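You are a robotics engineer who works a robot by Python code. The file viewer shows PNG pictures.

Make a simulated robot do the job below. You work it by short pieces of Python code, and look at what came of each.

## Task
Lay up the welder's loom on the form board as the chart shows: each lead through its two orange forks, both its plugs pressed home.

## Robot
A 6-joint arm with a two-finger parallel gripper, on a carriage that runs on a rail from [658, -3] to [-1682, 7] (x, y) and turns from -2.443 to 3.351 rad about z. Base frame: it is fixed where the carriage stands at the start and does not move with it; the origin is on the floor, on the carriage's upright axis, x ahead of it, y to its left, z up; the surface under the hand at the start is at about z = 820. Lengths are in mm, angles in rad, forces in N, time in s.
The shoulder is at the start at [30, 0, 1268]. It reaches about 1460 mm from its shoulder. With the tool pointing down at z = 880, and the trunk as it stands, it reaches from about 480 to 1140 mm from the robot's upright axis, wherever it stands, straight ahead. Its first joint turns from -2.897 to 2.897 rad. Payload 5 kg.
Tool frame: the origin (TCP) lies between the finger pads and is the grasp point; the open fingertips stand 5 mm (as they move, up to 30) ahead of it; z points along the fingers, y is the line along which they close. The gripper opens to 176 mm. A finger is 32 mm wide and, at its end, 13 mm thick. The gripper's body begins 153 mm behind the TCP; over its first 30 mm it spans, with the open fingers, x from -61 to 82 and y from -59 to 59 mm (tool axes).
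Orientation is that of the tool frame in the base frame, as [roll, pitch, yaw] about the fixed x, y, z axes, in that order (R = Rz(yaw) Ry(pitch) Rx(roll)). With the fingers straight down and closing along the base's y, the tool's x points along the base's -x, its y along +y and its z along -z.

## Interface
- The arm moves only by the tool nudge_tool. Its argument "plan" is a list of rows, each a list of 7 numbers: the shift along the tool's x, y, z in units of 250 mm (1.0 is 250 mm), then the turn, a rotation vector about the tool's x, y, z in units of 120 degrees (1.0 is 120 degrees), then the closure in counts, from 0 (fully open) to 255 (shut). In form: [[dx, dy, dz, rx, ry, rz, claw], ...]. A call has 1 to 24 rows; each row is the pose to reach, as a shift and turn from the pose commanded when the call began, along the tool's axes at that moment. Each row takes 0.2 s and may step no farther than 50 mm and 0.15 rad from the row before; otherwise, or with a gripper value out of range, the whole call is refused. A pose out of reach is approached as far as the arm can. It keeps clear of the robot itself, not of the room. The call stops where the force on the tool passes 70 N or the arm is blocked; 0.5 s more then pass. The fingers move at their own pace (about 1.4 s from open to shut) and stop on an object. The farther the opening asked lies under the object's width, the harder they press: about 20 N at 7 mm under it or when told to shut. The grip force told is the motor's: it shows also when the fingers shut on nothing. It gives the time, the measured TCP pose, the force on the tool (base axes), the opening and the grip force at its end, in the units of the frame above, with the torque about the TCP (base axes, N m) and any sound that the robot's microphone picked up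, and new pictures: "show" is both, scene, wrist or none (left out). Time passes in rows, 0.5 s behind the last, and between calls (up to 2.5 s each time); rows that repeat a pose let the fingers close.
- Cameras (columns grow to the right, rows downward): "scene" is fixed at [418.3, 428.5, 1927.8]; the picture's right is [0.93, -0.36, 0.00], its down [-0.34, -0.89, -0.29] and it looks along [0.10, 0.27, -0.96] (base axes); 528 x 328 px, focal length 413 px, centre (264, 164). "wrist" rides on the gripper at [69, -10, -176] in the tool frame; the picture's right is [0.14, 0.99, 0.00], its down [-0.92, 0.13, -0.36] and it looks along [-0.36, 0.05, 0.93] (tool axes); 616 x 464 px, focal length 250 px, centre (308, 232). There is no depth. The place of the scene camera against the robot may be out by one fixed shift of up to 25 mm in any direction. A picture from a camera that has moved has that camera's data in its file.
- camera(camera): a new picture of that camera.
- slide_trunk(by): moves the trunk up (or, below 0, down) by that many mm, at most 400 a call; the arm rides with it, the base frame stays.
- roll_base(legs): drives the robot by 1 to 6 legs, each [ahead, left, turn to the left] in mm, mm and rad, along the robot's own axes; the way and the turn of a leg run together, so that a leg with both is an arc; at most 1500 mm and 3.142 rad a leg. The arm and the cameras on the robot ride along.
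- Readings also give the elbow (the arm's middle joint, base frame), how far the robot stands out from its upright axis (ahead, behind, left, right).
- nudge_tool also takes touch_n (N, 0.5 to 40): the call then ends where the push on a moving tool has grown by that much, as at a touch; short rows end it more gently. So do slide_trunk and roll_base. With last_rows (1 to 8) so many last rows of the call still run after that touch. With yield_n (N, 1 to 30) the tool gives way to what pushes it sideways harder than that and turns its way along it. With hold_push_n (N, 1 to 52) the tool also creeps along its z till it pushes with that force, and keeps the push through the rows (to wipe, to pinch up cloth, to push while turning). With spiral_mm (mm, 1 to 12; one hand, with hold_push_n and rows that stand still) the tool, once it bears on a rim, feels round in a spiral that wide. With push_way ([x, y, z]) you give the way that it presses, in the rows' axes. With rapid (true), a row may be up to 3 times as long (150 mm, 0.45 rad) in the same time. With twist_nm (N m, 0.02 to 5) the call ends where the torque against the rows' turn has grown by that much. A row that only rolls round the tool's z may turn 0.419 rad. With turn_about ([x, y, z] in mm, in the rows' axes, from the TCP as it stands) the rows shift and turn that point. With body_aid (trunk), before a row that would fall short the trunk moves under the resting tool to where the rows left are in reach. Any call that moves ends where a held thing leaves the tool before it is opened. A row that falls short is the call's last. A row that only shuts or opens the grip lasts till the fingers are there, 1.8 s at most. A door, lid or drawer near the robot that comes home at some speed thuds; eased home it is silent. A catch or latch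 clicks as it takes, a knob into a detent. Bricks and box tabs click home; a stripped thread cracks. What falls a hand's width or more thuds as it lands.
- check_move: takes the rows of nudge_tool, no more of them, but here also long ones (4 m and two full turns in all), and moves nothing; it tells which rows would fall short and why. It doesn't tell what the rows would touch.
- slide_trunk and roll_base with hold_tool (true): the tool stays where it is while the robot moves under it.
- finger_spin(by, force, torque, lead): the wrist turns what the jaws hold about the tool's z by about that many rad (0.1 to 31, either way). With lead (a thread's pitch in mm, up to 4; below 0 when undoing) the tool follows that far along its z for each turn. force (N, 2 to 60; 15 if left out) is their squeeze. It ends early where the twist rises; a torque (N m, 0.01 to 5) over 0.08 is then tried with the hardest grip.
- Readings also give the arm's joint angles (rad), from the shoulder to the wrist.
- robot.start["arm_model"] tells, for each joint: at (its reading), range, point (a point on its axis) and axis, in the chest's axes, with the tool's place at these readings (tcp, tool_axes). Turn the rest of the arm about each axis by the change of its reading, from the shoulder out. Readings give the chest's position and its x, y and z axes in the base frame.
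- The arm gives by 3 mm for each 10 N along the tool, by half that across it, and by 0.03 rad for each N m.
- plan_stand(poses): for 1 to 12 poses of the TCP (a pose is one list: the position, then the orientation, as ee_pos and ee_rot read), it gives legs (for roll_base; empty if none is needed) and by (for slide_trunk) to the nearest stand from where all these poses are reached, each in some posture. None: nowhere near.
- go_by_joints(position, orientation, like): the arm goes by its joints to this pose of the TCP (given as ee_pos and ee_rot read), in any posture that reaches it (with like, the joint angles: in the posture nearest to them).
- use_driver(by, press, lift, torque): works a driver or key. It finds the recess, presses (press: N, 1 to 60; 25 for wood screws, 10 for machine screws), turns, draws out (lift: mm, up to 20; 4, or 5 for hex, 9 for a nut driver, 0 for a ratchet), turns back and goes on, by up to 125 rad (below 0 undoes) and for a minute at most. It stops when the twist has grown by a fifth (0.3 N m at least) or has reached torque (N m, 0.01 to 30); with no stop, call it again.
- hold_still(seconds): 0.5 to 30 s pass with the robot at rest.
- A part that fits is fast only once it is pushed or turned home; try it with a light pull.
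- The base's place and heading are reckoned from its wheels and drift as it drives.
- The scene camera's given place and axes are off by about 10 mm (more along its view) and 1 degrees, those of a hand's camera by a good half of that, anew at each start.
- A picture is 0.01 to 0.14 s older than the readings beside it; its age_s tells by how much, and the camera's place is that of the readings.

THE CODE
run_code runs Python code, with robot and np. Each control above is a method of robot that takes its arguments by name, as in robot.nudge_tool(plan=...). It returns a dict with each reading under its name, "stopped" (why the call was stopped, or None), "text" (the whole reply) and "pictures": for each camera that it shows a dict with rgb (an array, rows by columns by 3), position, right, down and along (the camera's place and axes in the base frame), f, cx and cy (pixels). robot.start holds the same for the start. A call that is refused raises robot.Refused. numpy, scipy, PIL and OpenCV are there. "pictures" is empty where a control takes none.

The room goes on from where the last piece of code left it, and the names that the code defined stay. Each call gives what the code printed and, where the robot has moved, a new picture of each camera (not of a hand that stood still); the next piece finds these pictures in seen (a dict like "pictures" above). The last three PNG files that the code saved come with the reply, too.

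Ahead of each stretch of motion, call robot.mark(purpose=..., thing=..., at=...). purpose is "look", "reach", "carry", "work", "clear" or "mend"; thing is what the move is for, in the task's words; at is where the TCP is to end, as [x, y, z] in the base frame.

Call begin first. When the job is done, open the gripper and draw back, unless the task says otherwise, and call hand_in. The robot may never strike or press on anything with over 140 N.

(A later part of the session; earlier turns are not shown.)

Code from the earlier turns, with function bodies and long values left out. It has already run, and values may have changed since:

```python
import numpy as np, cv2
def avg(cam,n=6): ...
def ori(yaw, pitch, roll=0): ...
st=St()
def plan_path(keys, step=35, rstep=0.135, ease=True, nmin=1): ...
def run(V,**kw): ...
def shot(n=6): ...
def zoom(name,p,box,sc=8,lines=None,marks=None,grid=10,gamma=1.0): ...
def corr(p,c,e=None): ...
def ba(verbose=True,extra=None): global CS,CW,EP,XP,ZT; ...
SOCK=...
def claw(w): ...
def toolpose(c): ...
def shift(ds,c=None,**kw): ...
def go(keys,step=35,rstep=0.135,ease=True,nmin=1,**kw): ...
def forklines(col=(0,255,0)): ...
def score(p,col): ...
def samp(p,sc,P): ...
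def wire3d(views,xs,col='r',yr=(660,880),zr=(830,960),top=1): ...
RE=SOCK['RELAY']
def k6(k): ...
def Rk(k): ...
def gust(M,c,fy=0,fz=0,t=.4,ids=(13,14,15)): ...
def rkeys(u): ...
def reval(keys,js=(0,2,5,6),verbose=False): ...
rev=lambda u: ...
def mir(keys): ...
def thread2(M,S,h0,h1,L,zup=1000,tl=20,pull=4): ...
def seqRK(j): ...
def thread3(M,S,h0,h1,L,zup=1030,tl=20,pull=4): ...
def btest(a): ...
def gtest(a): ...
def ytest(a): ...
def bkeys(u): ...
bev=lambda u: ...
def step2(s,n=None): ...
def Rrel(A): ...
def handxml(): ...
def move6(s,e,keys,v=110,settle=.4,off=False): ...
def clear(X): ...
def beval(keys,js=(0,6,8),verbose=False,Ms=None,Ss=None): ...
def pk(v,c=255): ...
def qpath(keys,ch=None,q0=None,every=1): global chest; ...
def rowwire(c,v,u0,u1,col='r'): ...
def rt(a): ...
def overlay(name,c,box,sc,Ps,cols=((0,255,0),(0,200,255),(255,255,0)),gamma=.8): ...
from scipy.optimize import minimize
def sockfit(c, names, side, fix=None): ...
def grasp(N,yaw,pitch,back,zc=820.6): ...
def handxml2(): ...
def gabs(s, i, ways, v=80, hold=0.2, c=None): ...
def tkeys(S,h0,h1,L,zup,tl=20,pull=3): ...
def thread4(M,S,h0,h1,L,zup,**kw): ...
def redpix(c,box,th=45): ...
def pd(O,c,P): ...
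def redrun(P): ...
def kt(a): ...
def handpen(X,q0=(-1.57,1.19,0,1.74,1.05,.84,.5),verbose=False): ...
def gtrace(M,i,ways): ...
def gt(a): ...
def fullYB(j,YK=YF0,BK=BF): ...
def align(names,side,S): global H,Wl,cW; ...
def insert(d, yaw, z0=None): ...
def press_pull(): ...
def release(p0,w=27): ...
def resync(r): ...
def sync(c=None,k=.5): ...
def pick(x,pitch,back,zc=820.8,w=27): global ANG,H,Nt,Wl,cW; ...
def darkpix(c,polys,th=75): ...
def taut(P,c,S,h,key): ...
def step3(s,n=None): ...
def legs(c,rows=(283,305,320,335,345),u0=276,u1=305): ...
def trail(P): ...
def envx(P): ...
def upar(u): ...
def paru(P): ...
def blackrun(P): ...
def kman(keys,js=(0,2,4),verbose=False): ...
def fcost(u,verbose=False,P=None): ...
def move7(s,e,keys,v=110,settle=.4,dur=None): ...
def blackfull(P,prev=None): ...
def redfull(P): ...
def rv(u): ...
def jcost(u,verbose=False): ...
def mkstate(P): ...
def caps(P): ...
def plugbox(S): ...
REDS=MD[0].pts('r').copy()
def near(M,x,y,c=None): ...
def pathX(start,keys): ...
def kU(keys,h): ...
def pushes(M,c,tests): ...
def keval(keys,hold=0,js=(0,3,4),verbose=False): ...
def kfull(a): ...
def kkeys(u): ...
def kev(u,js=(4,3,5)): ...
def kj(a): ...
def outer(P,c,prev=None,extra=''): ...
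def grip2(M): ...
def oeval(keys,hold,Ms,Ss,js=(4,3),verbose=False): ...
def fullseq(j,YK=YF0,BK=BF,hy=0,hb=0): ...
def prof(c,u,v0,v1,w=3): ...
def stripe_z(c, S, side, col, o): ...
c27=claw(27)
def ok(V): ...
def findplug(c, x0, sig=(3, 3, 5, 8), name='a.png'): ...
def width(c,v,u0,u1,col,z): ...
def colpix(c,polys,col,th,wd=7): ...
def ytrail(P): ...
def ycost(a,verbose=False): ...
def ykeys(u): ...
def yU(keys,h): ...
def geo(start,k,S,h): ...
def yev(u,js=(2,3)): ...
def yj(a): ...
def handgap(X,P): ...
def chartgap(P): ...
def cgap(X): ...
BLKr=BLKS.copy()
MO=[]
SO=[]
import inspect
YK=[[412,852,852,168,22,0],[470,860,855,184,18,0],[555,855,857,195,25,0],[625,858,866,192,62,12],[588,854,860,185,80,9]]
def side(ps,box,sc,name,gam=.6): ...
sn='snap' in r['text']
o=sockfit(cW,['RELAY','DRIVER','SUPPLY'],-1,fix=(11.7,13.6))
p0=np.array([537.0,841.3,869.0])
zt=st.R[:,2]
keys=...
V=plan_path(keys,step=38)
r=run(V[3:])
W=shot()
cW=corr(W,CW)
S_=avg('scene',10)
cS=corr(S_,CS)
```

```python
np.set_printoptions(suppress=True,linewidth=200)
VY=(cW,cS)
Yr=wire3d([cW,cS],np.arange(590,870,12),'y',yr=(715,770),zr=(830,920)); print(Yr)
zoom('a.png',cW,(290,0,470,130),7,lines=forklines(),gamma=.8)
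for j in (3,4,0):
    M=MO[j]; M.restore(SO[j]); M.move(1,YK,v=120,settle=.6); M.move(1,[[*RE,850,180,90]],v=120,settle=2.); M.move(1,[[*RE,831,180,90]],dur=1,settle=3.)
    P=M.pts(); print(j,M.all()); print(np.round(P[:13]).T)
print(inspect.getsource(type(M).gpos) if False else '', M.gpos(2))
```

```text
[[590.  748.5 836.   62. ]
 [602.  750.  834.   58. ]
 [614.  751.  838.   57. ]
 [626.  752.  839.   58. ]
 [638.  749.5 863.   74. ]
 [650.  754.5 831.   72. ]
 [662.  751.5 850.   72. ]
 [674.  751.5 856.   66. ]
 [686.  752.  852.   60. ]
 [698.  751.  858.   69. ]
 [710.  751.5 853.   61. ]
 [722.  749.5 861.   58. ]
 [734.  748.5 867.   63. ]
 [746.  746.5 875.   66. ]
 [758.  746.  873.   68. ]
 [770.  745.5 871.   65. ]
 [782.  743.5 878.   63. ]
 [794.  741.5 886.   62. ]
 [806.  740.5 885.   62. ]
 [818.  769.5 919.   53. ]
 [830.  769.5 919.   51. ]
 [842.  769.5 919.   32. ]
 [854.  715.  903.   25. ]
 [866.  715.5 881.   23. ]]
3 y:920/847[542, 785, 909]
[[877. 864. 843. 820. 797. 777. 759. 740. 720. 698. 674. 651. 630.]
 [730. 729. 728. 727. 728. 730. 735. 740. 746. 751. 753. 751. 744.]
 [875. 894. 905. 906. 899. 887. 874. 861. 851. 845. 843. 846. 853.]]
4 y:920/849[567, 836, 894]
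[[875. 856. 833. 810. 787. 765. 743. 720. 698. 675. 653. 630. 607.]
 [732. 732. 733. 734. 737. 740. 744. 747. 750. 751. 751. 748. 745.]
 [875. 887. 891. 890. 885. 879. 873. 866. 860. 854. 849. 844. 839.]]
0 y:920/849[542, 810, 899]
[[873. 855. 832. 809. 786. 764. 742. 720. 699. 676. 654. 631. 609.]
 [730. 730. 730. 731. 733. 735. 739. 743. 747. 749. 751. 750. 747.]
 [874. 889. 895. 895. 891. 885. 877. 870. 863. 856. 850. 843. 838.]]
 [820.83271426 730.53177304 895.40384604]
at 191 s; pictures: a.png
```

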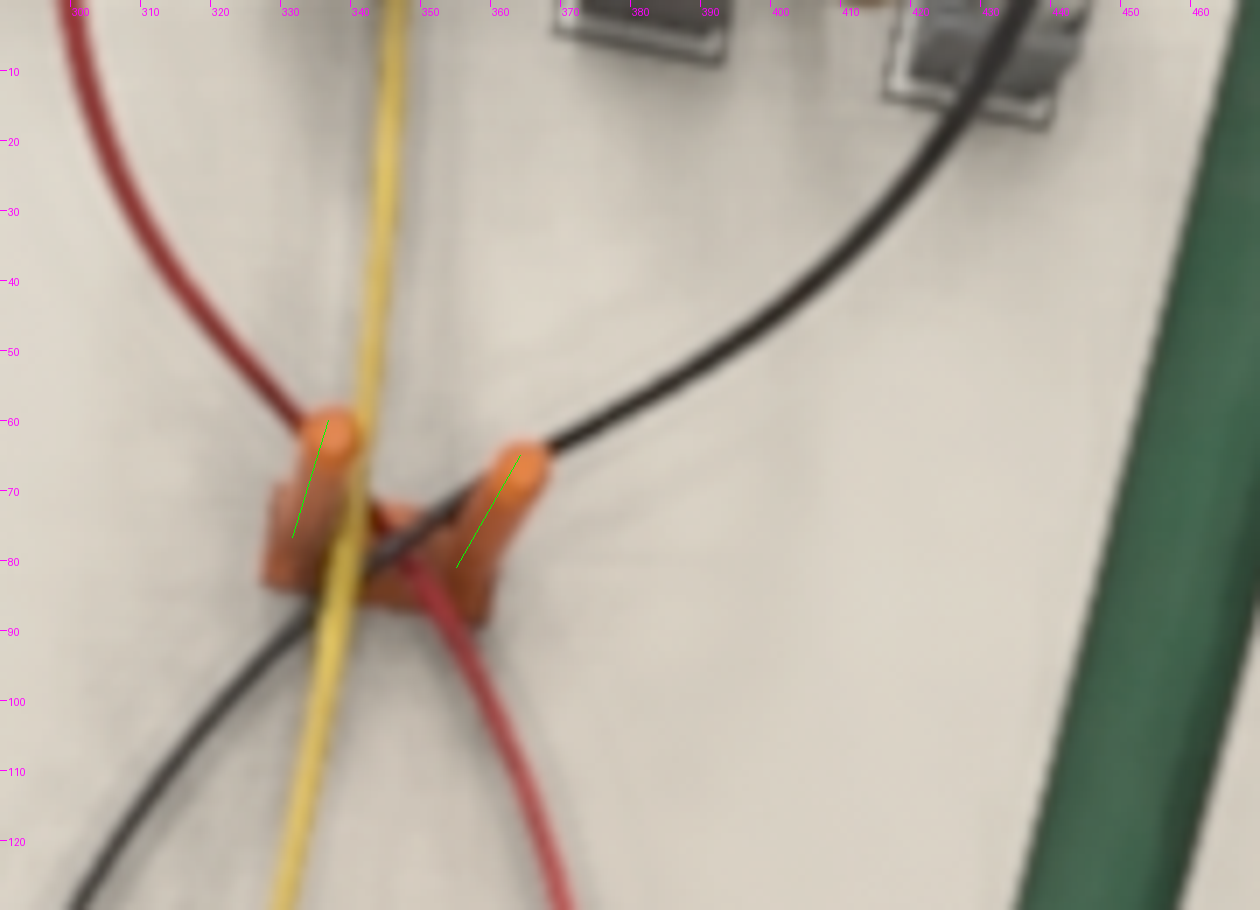

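```python
def curvefit(views,col,xs,y0,z0,deg=3,sig=.7):
    scs=[cv2.GaussianBlur(score(p,col),(0,0),sig) for p in views]; t=(xs-xs.mean())/(np.ptp(xs)/2)
    B=np.polynomial.legendre.legvander(t,deg); c0=np.r_[np.linalg.lstsq(B,y0,rcond=None)[0],np.linalg.lstsq(B,z0,rcond=None)[0]]
    P=lambda c:np.c_[xs,B@c[:deg+1],B@c[deg+1:]]
    f=lambda c:-sum(samp(p,s,P(c)).mean() for p,s in zip(views,scs))
    o=minimize(f,c0,method='Powell'); return P(o.x)
xs=np.arange(668,808,2.); g_=Yr[6:19]
Pf=curvefit(VY,'y',xs,np.polyval(np.polyfit(g_[:,0],g_[:,1],2),xs),np.polyval(np.polyfit(g_[:,0],g_[:,2],1),xs),deg=2); print(Pf[::8].round(1).T, Pf[-1])
xs2=np.arange(690,800,2.); Bk=BLKr[::-1]; Bk=Bk[Bk[:,0]>660]; Bk=Bk[np.argsort(Bk[:,0])]
Pk=curvefit(VY,'k',xs2,np.interp(xs2,Bk[:,0],Bk[:,1]),np.interp(xs2,Bk[:,0],Bk[:,2]),deg=2); print(Pk[::8].round(1).T)
Rd=REDS[REDS[:,0]>660]; Rd=Rd[np.argsort(Rd[:,0])]
Pr=curvefit(VY,'r',xs2,np.interp(xs2,Rd[:,0],Rd[:,1]),np.interp(xs2,Rd[:,0],Rd[:,2]),deg=2); print(Pr[::8].round(1).T)
# y of the wire near the plug, from the wrist view, at assumed heights
sc=cv2.GaussianBlur(score(cW,'y'),(0,0),.6)
for x_,z_ in((806,885),(816,887),(826,888),(836,888),(846,887),(856,885)):
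    ys=np.arange(725,750,.1); v=samp(cW,sc,np.c_[np.full(len(ys),x_),ys,np.full(len(ys),z_)]); print(x_,round(ys[v.argmax()],1),end='; ')
print(); print(toolpose(cW)[0],st.p)
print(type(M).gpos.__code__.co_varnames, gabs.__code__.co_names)
```

```text
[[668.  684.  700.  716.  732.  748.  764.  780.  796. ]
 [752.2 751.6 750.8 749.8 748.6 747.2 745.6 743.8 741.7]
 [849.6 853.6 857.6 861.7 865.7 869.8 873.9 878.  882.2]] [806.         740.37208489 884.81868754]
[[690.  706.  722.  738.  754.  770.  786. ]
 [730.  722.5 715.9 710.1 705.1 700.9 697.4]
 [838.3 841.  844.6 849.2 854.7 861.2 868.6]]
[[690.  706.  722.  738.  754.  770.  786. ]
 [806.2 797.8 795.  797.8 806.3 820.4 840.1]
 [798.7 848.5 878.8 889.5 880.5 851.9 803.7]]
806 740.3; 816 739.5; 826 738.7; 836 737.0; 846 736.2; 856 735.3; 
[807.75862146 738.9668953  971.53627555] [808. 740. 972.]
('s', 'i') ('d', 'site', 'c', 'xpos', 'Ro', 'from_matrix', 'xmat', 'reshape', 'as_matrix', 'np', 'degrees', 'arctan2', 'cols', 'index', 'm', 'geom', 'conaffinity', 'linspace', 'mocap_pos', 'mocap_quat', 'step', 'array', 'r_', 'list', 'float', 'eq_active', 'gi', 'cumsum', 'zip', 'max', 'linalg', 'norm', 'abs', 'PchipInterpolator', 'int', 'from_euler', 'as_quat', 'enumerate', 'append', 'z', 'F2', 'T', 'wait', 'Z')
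at 191 s; pictures: none, as the robot has not moved
```

```python
import time
SY={}
for j in (4,0,1,5):
    M=MO[j]; M.restore(SO[j]); M.move(1,YK,v=120,settle=.6); M.move(1,[[*RE,850,180,90]],v=120,settle=2.); M.move(1,[[*RE,831,180,90]],dur=1,settle=3.); SY[j]=M.state(); print(j,M.all(),M.gpos(2).round())
def trial(end,mid=(826,713,872,190,10),top=(826,712,898,192,8),hold=1.2,js=(4,0,1,5)):
    out=[]
    for j in js:
        M=MO[j]; M.restore(SY[j]); p=M.gpos(2)
        gabs(M,2,[[p[0],p[1]-2,max(p[2],895),178,8],list(top),list(mid),list(end)],v=90,hold=hold); a=M.all(); M.wait(2); P=M.pts()
        out.append(M.all()+f' y@fl {np.interp(766,P[:9,0][::-1],P[:9,1][::-1]):.0f}')
    print(end,mid,hold,out)
t=time.time()
trial((833,716,842,190,20)); trial((833,720,843,192,20),mid=(827,717,872,191,10),top=(826,715,898,194,8)); trial((833,720,847,192,20),mid=(827,717,872,191,10),top=(826,715,898,194,8)); trial((831,721,850,192,22),mid=(827,717,872,191,10),top=(826,715,898,194,8),hold=2.5); print(time.time()-t)
```

```text
4 y:920/849[567, 836, 894] [821. 734. 890.]
0 y:920/849[542, 810, 899] [821. 731. 895.]
1 y:920/849[552, 813, 896] [818. 732. 890.]
5 y:920/849[544, 809, 895] [818. 734. 891.]
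(833, 716, 842, 190, 20) (826, 713, 872, 190, 10) 1.2 ['y:848/847[564, 833, 894] y@fl 717', 'y:848/847[542, 809, 898] y@fl 716', 'y:850/847[557, 833, 894] y@fl 716', 'y:848/847[544, 807, 892] y@fl 716']
(833, 720, 843, 192, 20) (827, 717, 872, 191, 10) 1.2 ['y:847/847[564, 833, 894] y@fl 717', 'y:848/847[542, 810, 899] y@fl 716', 'y:850/847[557, 833, 894] y@fl 717', 'y:848/847[544, 807, 891] y@fl 716']
(833, 720, 847, 192, 20) (827, 717, 872, 191, 10) 1.2 ['y:849/847[564, 833, 894] y@fl 717', 'y:851/847[542, 810, 899] y@fl 716', 'y:851/847[557, 833, 894] y@fl 716', 'y:851/847[544, 807, 892] y@fl 716']
(831, 721, 850, 192, 22) (827, 717, 872, 191, 10) 2.5 ['y:842/847[565, 833, 894] y@fl 717', 'y:842/847[541, 809, 898] y@fl 716', 'y:842/847[556, 833, 894] y@fl 717', 'y:840/847[543, 807, 891] y@fl 717']
13.32660436630249
at 191 s; pictures: none, as the robot has not moved
```

```python
def wk(pos,head,tilt,c=255,depth=23,rel=14):
    R=ori(head,rel-tilt); return (np.array(pos,float)-depth*R[:,2],head,rel-tilt,c)
G=np.array([825.5,739.6,887.5])
keys=[wk(G+[-3,0,24],176,7,claw(24)),wk(G,174,8,claw(22))]
V=plan_path(keys,step=22); print(len(V),ok(V)); V=np.r_[V,[np.r_[V[-1][:5],255,0]]*2]
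r=run(V)
W=shot(); cW=corr(W,CW); S_=avg('scene',10); cS=corr(S_,CS)
zoom('a.png',cW,(200,100,420,330),5,lines=forklines(),gamma=.8)
zoom('b.png',cS,(320,70,420,160),10,gamma=.9)
p,R=toolpose(cW); print('wire point',p+23*R[:,2])
```

```text
4 True
t 192.7 pos [828.8, 737.6, 911.1] F [-0.7, -0.2, 0.2] T [-0.01, -0.03, 0.01] w 3.0 gf 19.7 stop None
   > mean force: [0.25, 0.25, 0.19]
   > joints allow a turn about the tool's z of: [1.92, -4.014]
   err [ 0.9 -1.7  0.7] [ 0.03 -0.04 -0.17] q [-1.279, 1.0, 0.0, 1.799, 0.283, 0.375, 1.11]
wire point [825.27901811 738.91832352 887.77092169]
at 193 s; pictures: scene, wrist, a.png, b.png
```

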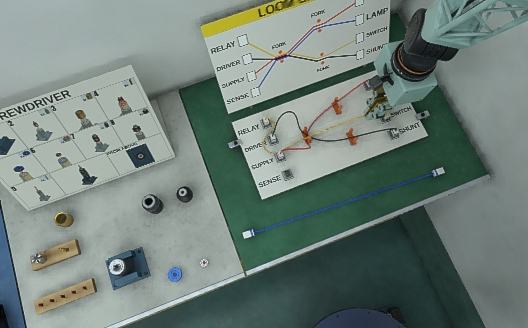

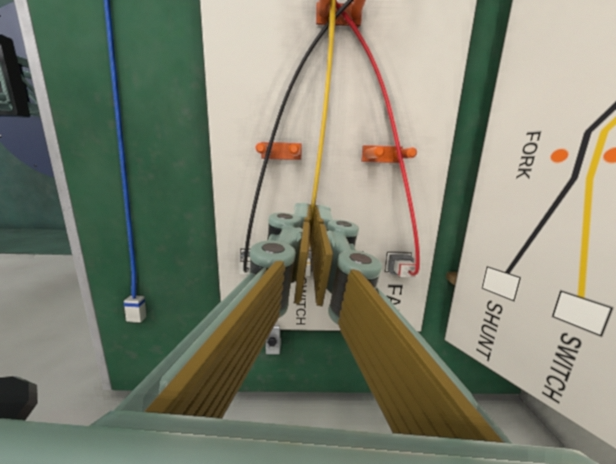

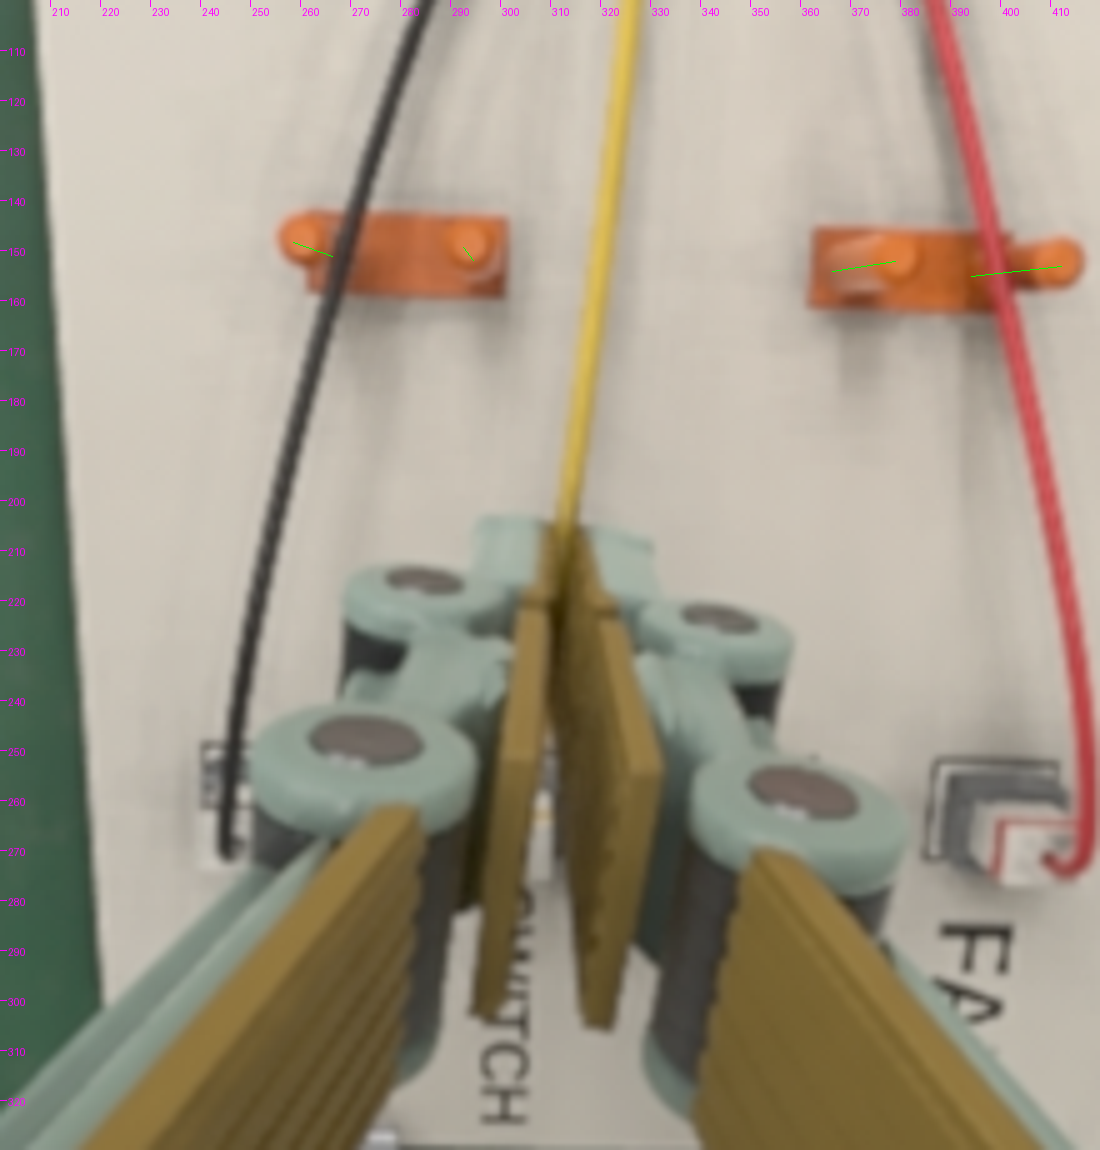

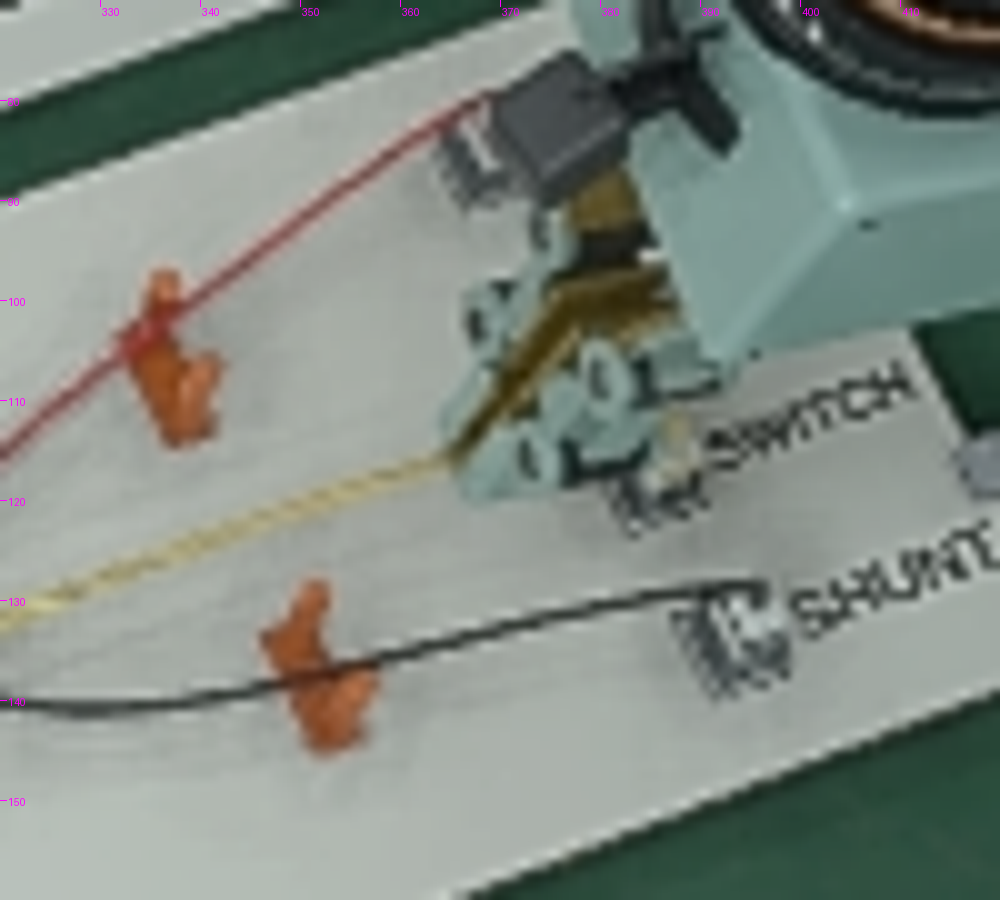

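```python
keys=[wk([825.5,737,896],177,5),wk([826,726,900],186,5),wk([826,715.5,898],194,7)]
robot.mark(purpose='carry',thing='yellow lead, into its second orange fork',at=list(np.round(wk([831,720.5,848],192,21)[0],1)))
r=go(keys,step=14,rstep=.09)
W=shot(); cW=corr(W,CW); S_=avg('scene',10); cS=corr(S_,CS)
zoom('a.png',cW,(220,0,440,250),5,lines=forklines(),gamma=.8)
zoom('b.png',cS,(290,80,420,170),9,gamma=.9)
print(wire3d([cW,cS],np.arange(680,800,12),'y',yr=(690,770),zr=(830,920)))
```

```text
t 194.2 pos [827.7, 715.5, 921.3] F [3.5, 2.0, -2.5] T [0.06, -0.05, 0.02] w 3.0 gf 19.6 stop None
   > joints allow a turn about the tool's z of: [2.269, -3.665]
   err [-1.  -0.7  0.5] [ 0.34 -0.04 -0.37] q [-1.269, 0.981, 0.0, 1.827, 0.267, 0.405, 0.771]
[[680.  745.5 856.   75. ]
 [692.  741.5 856.   74. ]
 [704.  737.  863.   70. ]
 [716.  732.  871.   72. ]
 [728.  727.5 871.   73. ]
 [740.  723.  877.   71. ]
 [752.  719.  876.   87. ]
 [764.  716.5 878.   99. ]
 [776.  713.5 881.   76. ]
 [788.  711.5 889.   66. ]]
at 194 s; pictures: scene, wrist, a.png, b.png
```

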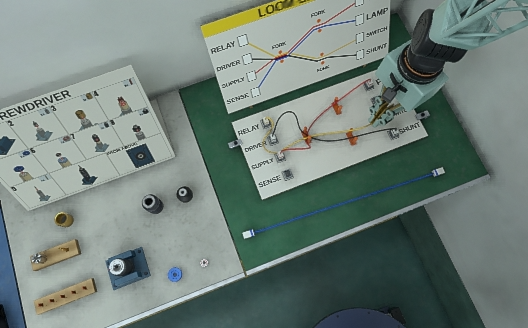

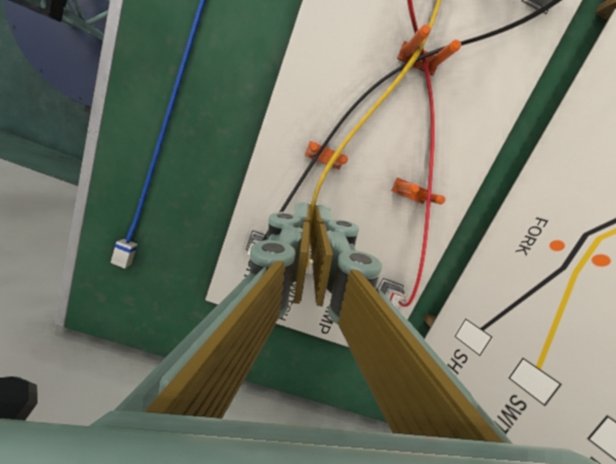

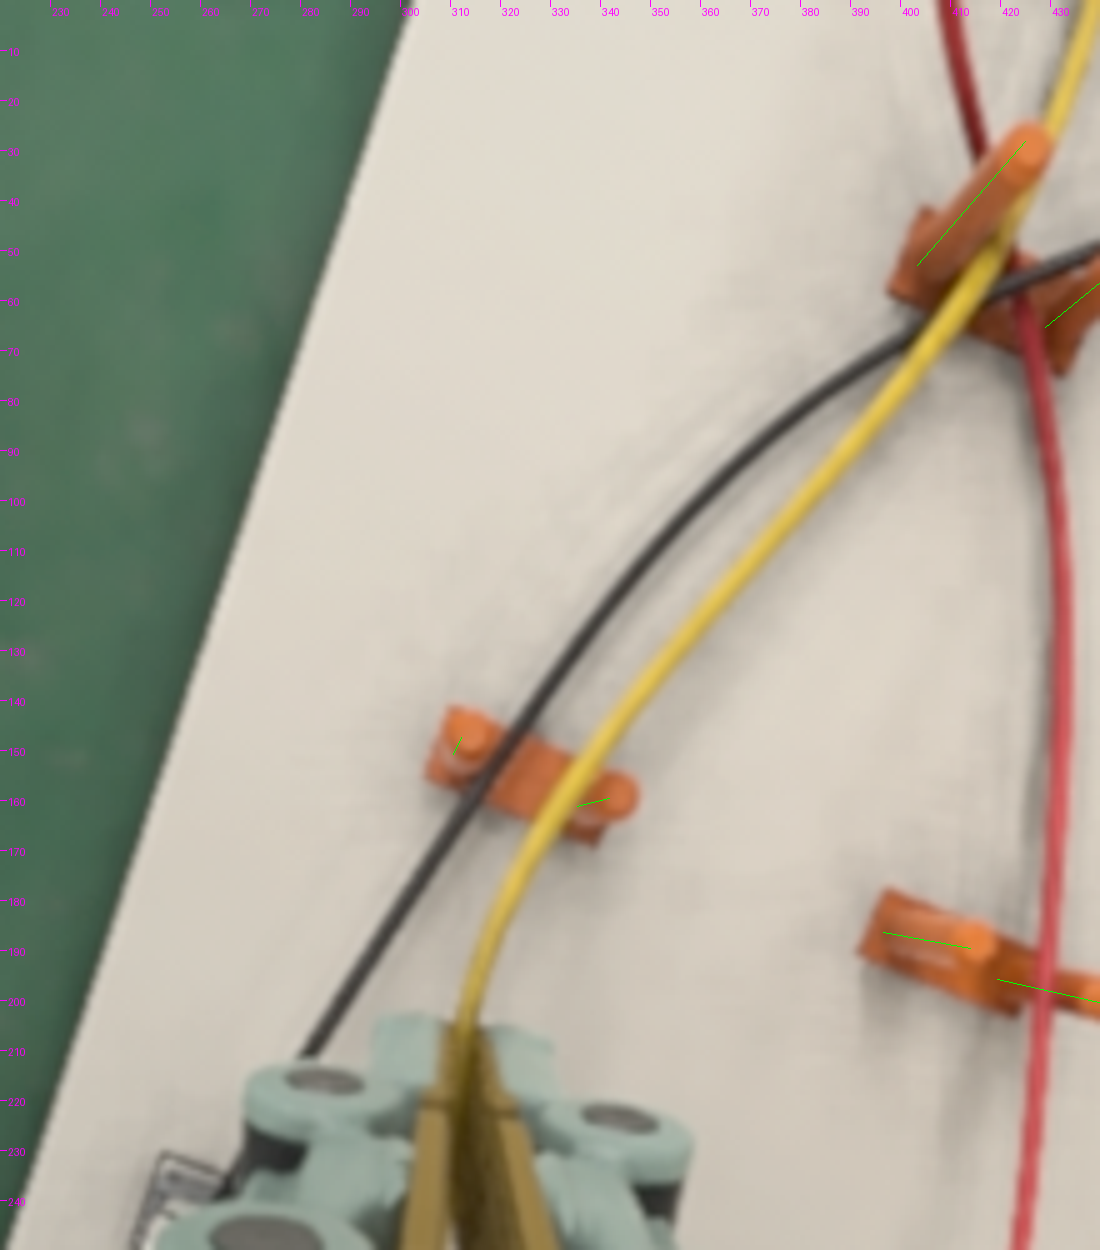

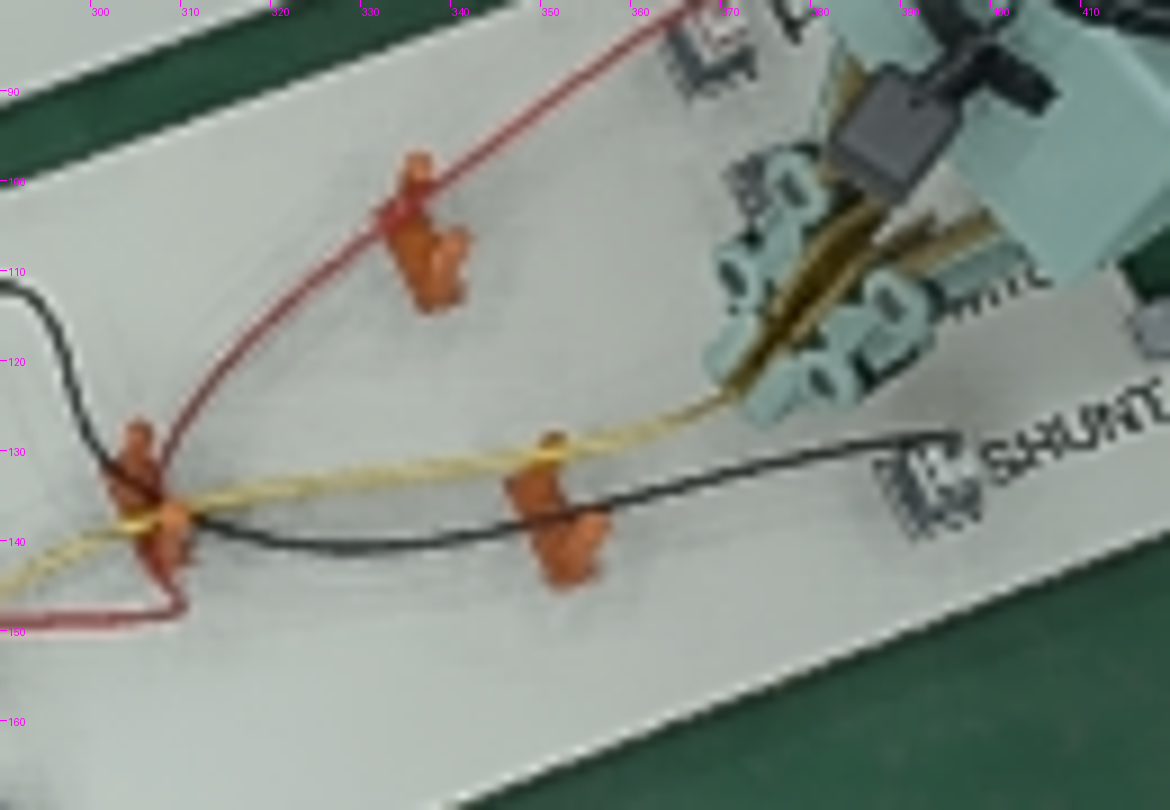

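```python
keys=[wk([827,713.5,887],194,9),wk([828.5,715.5,868],193,14),wk([831,720.5,848],192,21)]
r=go(keys,step=12,rstep=.09)
W=shot(); cW=corr(W,CW); S_=avg('scene',10); cS=corr(S_,CS)
zoom('a.png',cW,(220,0,460,280),5,lines=forklines(),gamma=.8)
zoom('b.png',cS,(250,80,420,180),7,gamma=.9)
print(wire3d([cW,cS],np.arange(680,800,12),'y',yr=(690,770),zr=(828,920)))
```

```text
t 195.8 pos [828.6, 718.5, 873.4] F [1.1, 0.3, 0.3] T [-0.04, -0.04, 0.01] w 3.0 gf 19.5 stop None
   > joints allow a turn about the tool's z of: [1.222, -4.712]
   err [ 0.3 -1.4  2.6] [ 0.05 -0.1   0.01] q [-1.367, 1.033, 0.0, 1.885, -0.585, 0.204, 1.721]
[[680.  743.5 847.   68. ]
 [692.  738.5 848.   73. ]
 [704.  736.  834.   73. ]
 [716.  731.  835.   68. ]
 [728.  726.5 834.   52. ]
 [740.  722.  834.   50. ]
 [752.  715.  855.   74. ]
 [764.  716.  833.   82. ]
 [776.  715.  828.   65. ]
 [788.  711.  853.   61. ]]
at 196 s; pictures: scene, wrist, a.png, b.png
```

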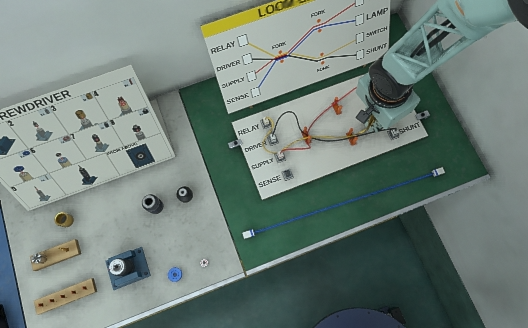

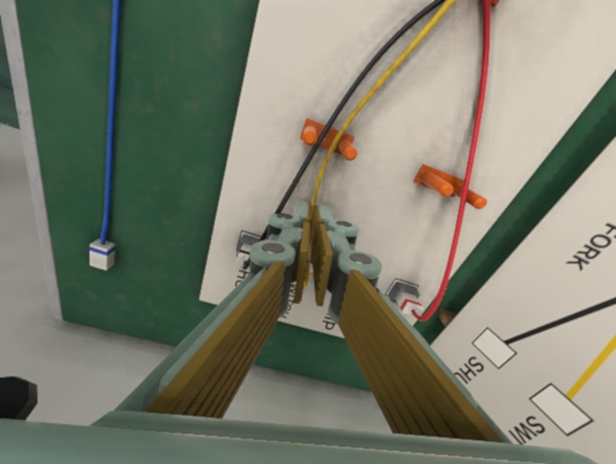

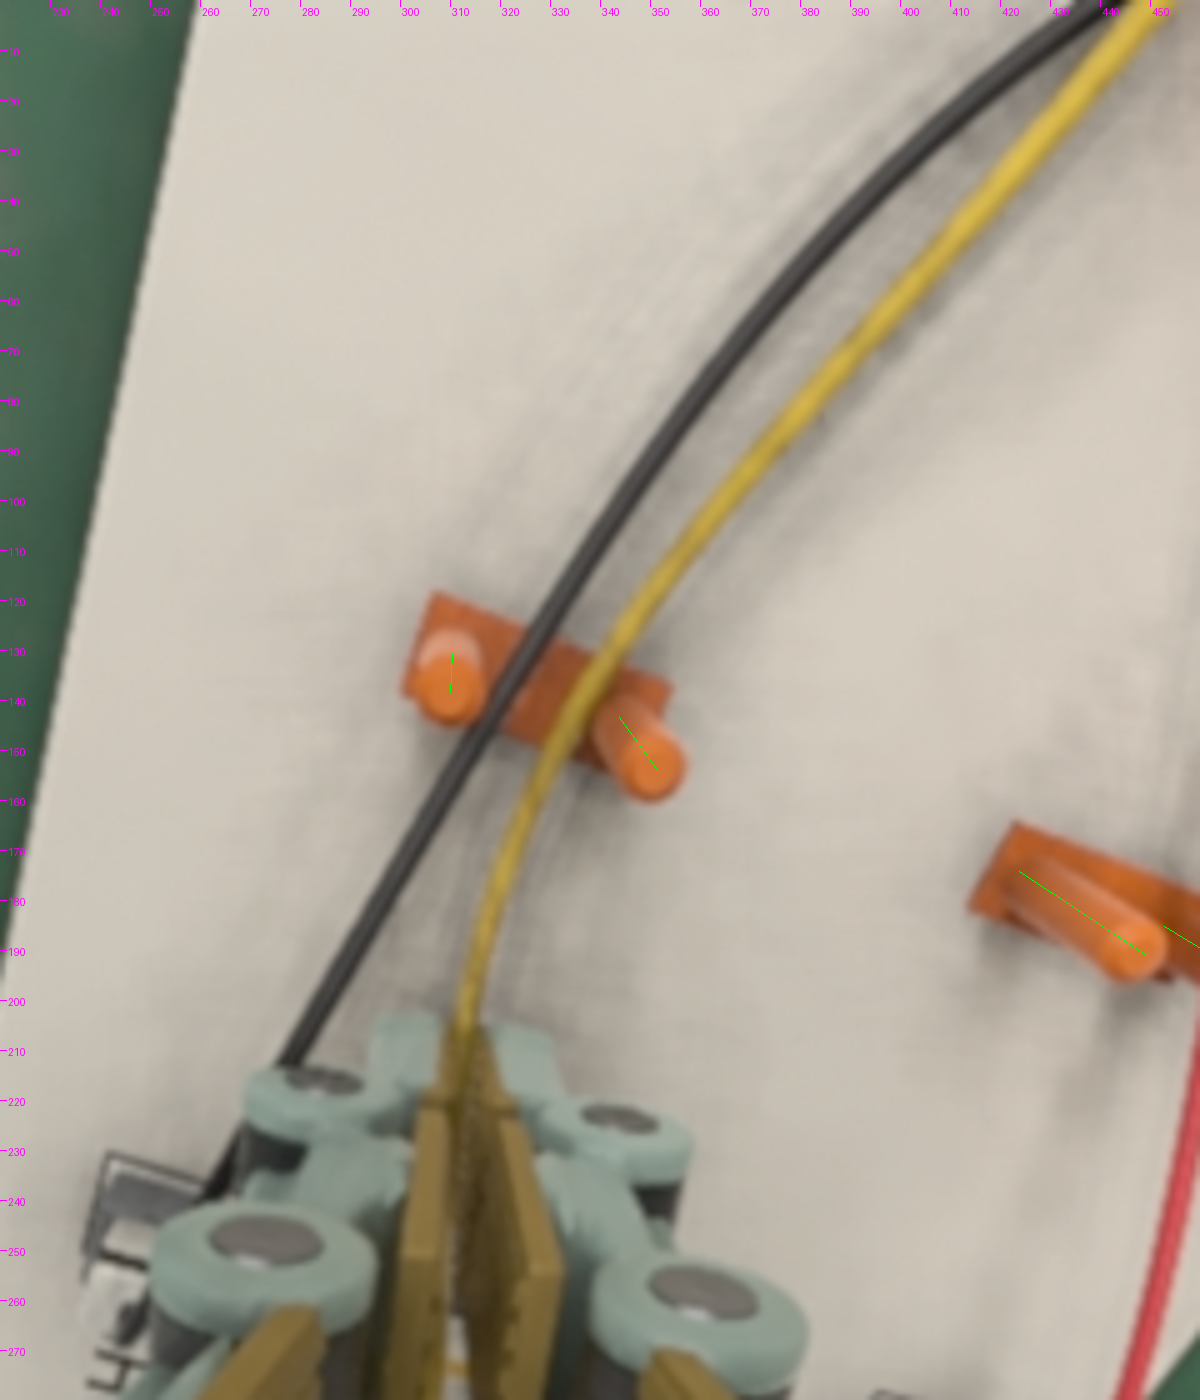

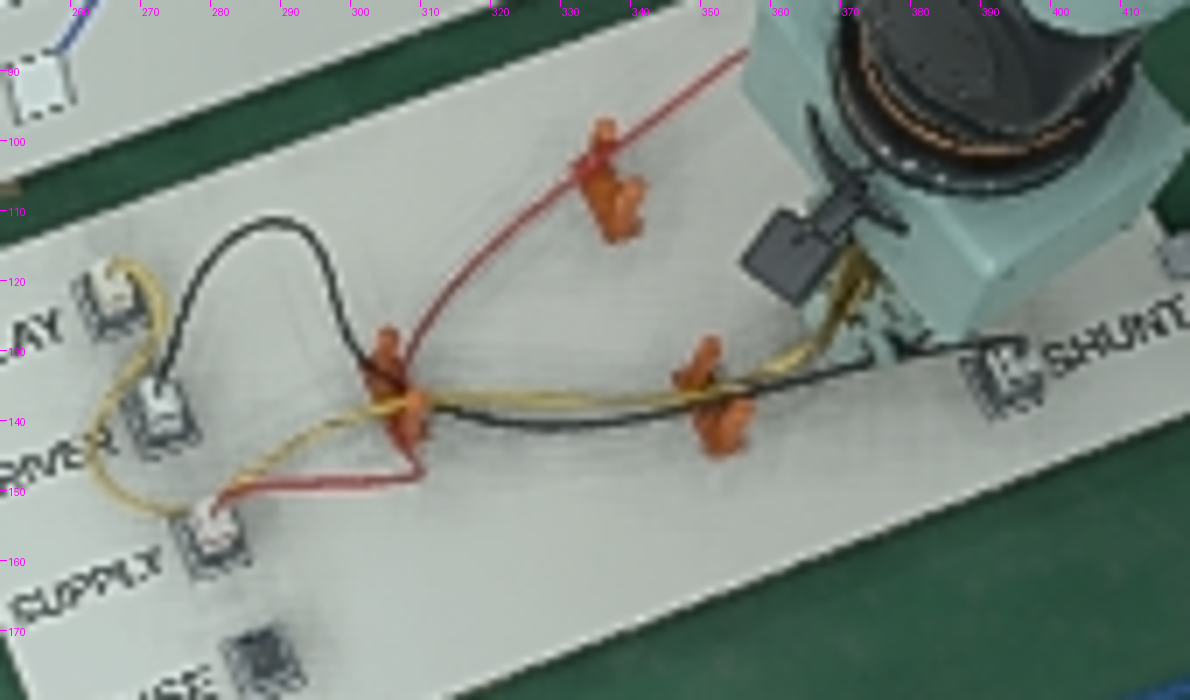

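```python
xb=findplug(cW,[964.8,534,356],name='a.png'); xs_=findplug(cS,[964.8,534,356],name='b.png')
print(wire3d([cW,cS],[500,600,700,800,850,900],'b',yr=(520,600),zr=(818,826)))
Nb=np.array([xb[0],xb[1]]); yawb=xb[2]%360
G=grasp(Nb,yawb,70,17,820.8); print(G)
p0=st.p.copy(); zt=st.R[:,2]
keys=[(p0-30*zt,192,-7,claw(14)),(p0-72*zt+[0,-2,0],194,-3,claw(16)),([838,670,985],240,14,claw(22)),([862,590,975],310,42,c27),(G+[-25,0,75],yawb-3,64,c27),(G+[-8,0,34],yawb,70,c27)]
q=qpath(keys,every=2); print(ok(plan_path(keys)))
```

```text
[964.4 533.4 356.8   0.7]
[962.9 533.2 356.2   6.5]
[[500.  520.  818.    0. ]
 [600.  520.  818.    0. ]
 [700.  520.  818.    0. ]
 [800.  543.5 822.   77. ]
 [850.  540.  821.   81. ]
 [900.  537.5 822.   75. ]]
[924.73894353 535.64831197 846.09568623]
[[826.   720.   888.   192.    -7.     0.    -1.37   1.01   1.89  -0.54   0.22   1.67   0.  ]
 [820.   713.   951.   196.    -1.     0.    -1.33   0.92   1.9   -0.04   0.32   1.07   0.  ]
 [826.   699.   972.   211.     5.     0.    -1.29   0.9    1.88   0.14   0.44   0.61   0.  ]
 [832.   685.   982.   225.     9.     0.    -1.27   0.9    1.84   0.14   0.55   0.34   0.  ]
 [838.   670.   985.   240.    14.     0.    -1.26   0.92   1.79   0.08   0.67   0.14   0.  ]
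 [843.   654.   985.   254.    19.     0.    -1.28   0.94   1.74  -0.01   0.79  -0.02   0.  ]
 [847.   638.   983.   269.    25.     0.    -1.31   0.97   1.71  -0.13   0.89  -0.14   0.  ]
 [851.   622.   981.   283.    31.     0.    -1.36   0.99   1.71  -0.28   0.95  -0.23   0.  ]
 [856.   605.   978.   297.    36.     0.    -1.41   1.01   1.74  -0.45   0.97  -0.28   0.  ]
 [863.   588.   975.   311.    43.     0.    -1.48   1.03   1.81  -0.65   0.97  -0.27   0.  ]
 [870.   569.   967.   326.    48.     0.    -1.54   1.05   1.92  -0.9    0.95  -0.18   0.  ]
 [880.   550.   953.   340.    54.     0.    -1.59   1.09   2.04  -1.2    0.95  -0.01   0.  ]
 [897.   536.   926.   353.    63.     0.    -1.63   1.2    2.13  -1.49   1.07   0.22   0.  ]
 [917.   536.   880.   357.    70.     0.    -1.63   1.35   2.08  -1.57   1.21   0.3    0.  ]]
True
at 196 s; pictures: scene, wrist, a.png, b.png
```

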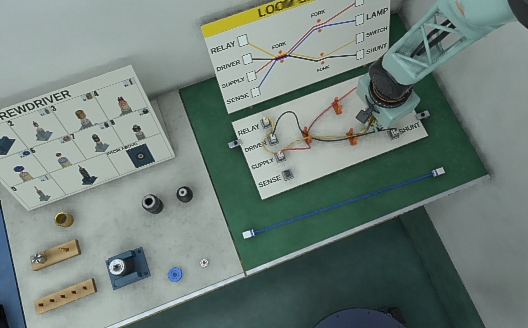

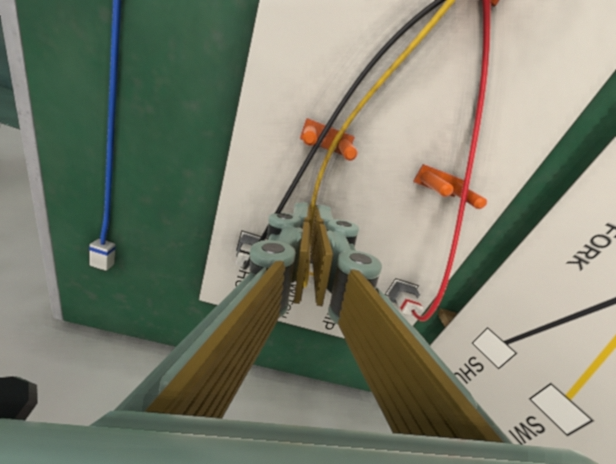

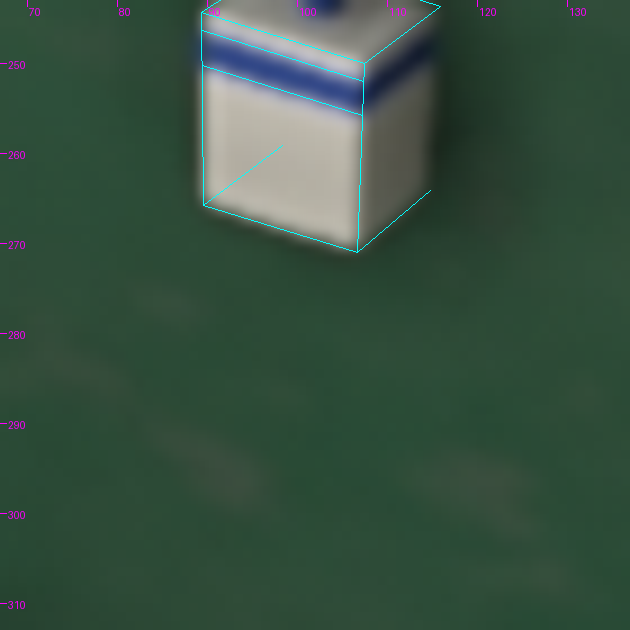

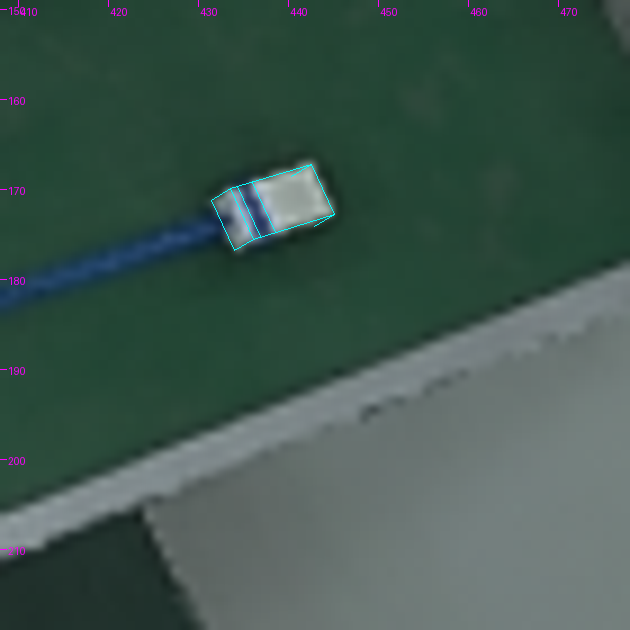

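```python
robot.mark(purpose='clear',thing='yellow lead',at=list(np.round(p0-72*zt,1)))
V=plan_path(keys,step=35); V[:,5]=np.minimum(V[:,5],claw(14))
V0=np.r_[[np.r_[p0,st.yaw,st.pitch,claw(14),0]],V[:4]]
r=run(V0)
W=shot(3); cW=corr(W,CW); zoom('b.png',cW,(220,0,460,280),4,lines=forklines(),gamma=.8)
robot.mark(purpose='reach',thing="blue lead's right plug",at=list(np.round(G,1)))
r=run(V[4:])
W=shot(); cW=corr(W,CW); S_=avg('scene',10); cS=corr(S_,CS)
xb=findplug(cW,[Nb[0],Nb[1],yawb],name='a.png')
zoom('c.png',cS,(250,60,420,190),7,gamma=.9)
```

```text
t 198.2 pos [821.4, 704.1, 965.2] F [-0.9, 0.7, -0.3] T [-0.02, 0.01, 0.0] w 18.1 gf 0.1 stop None
   > joints allow a turn about the tool's z of: [2.094, -3.84]
   err [-1.2 -1.8  1.1] [-0.13 -0.35 -0.13] q [-1.307, 0.902, 0.0, 1.892, 0.077, 0.374, 0.82]
t 203.2 pos [917.4, 534.1, 880.7] F [1.6, -0.3, 0.4] T [0.0, 0.0, 0.02] w 26.1 gf 0.1 stop None
   > joints allow a turn about the tool's z of: [2.618, -3.316]
   err [ 0.7 -1.5  0.6] [ 0.16 -0.2  -0.26] q [-1.632, 1.347, 0.0, 2.075, -1.562, 1.21, 0.302]
[965.1 533.8 356.8   0.4]
at 203 s; pictures: scene, wrist, b.png, a.png, c.png
```

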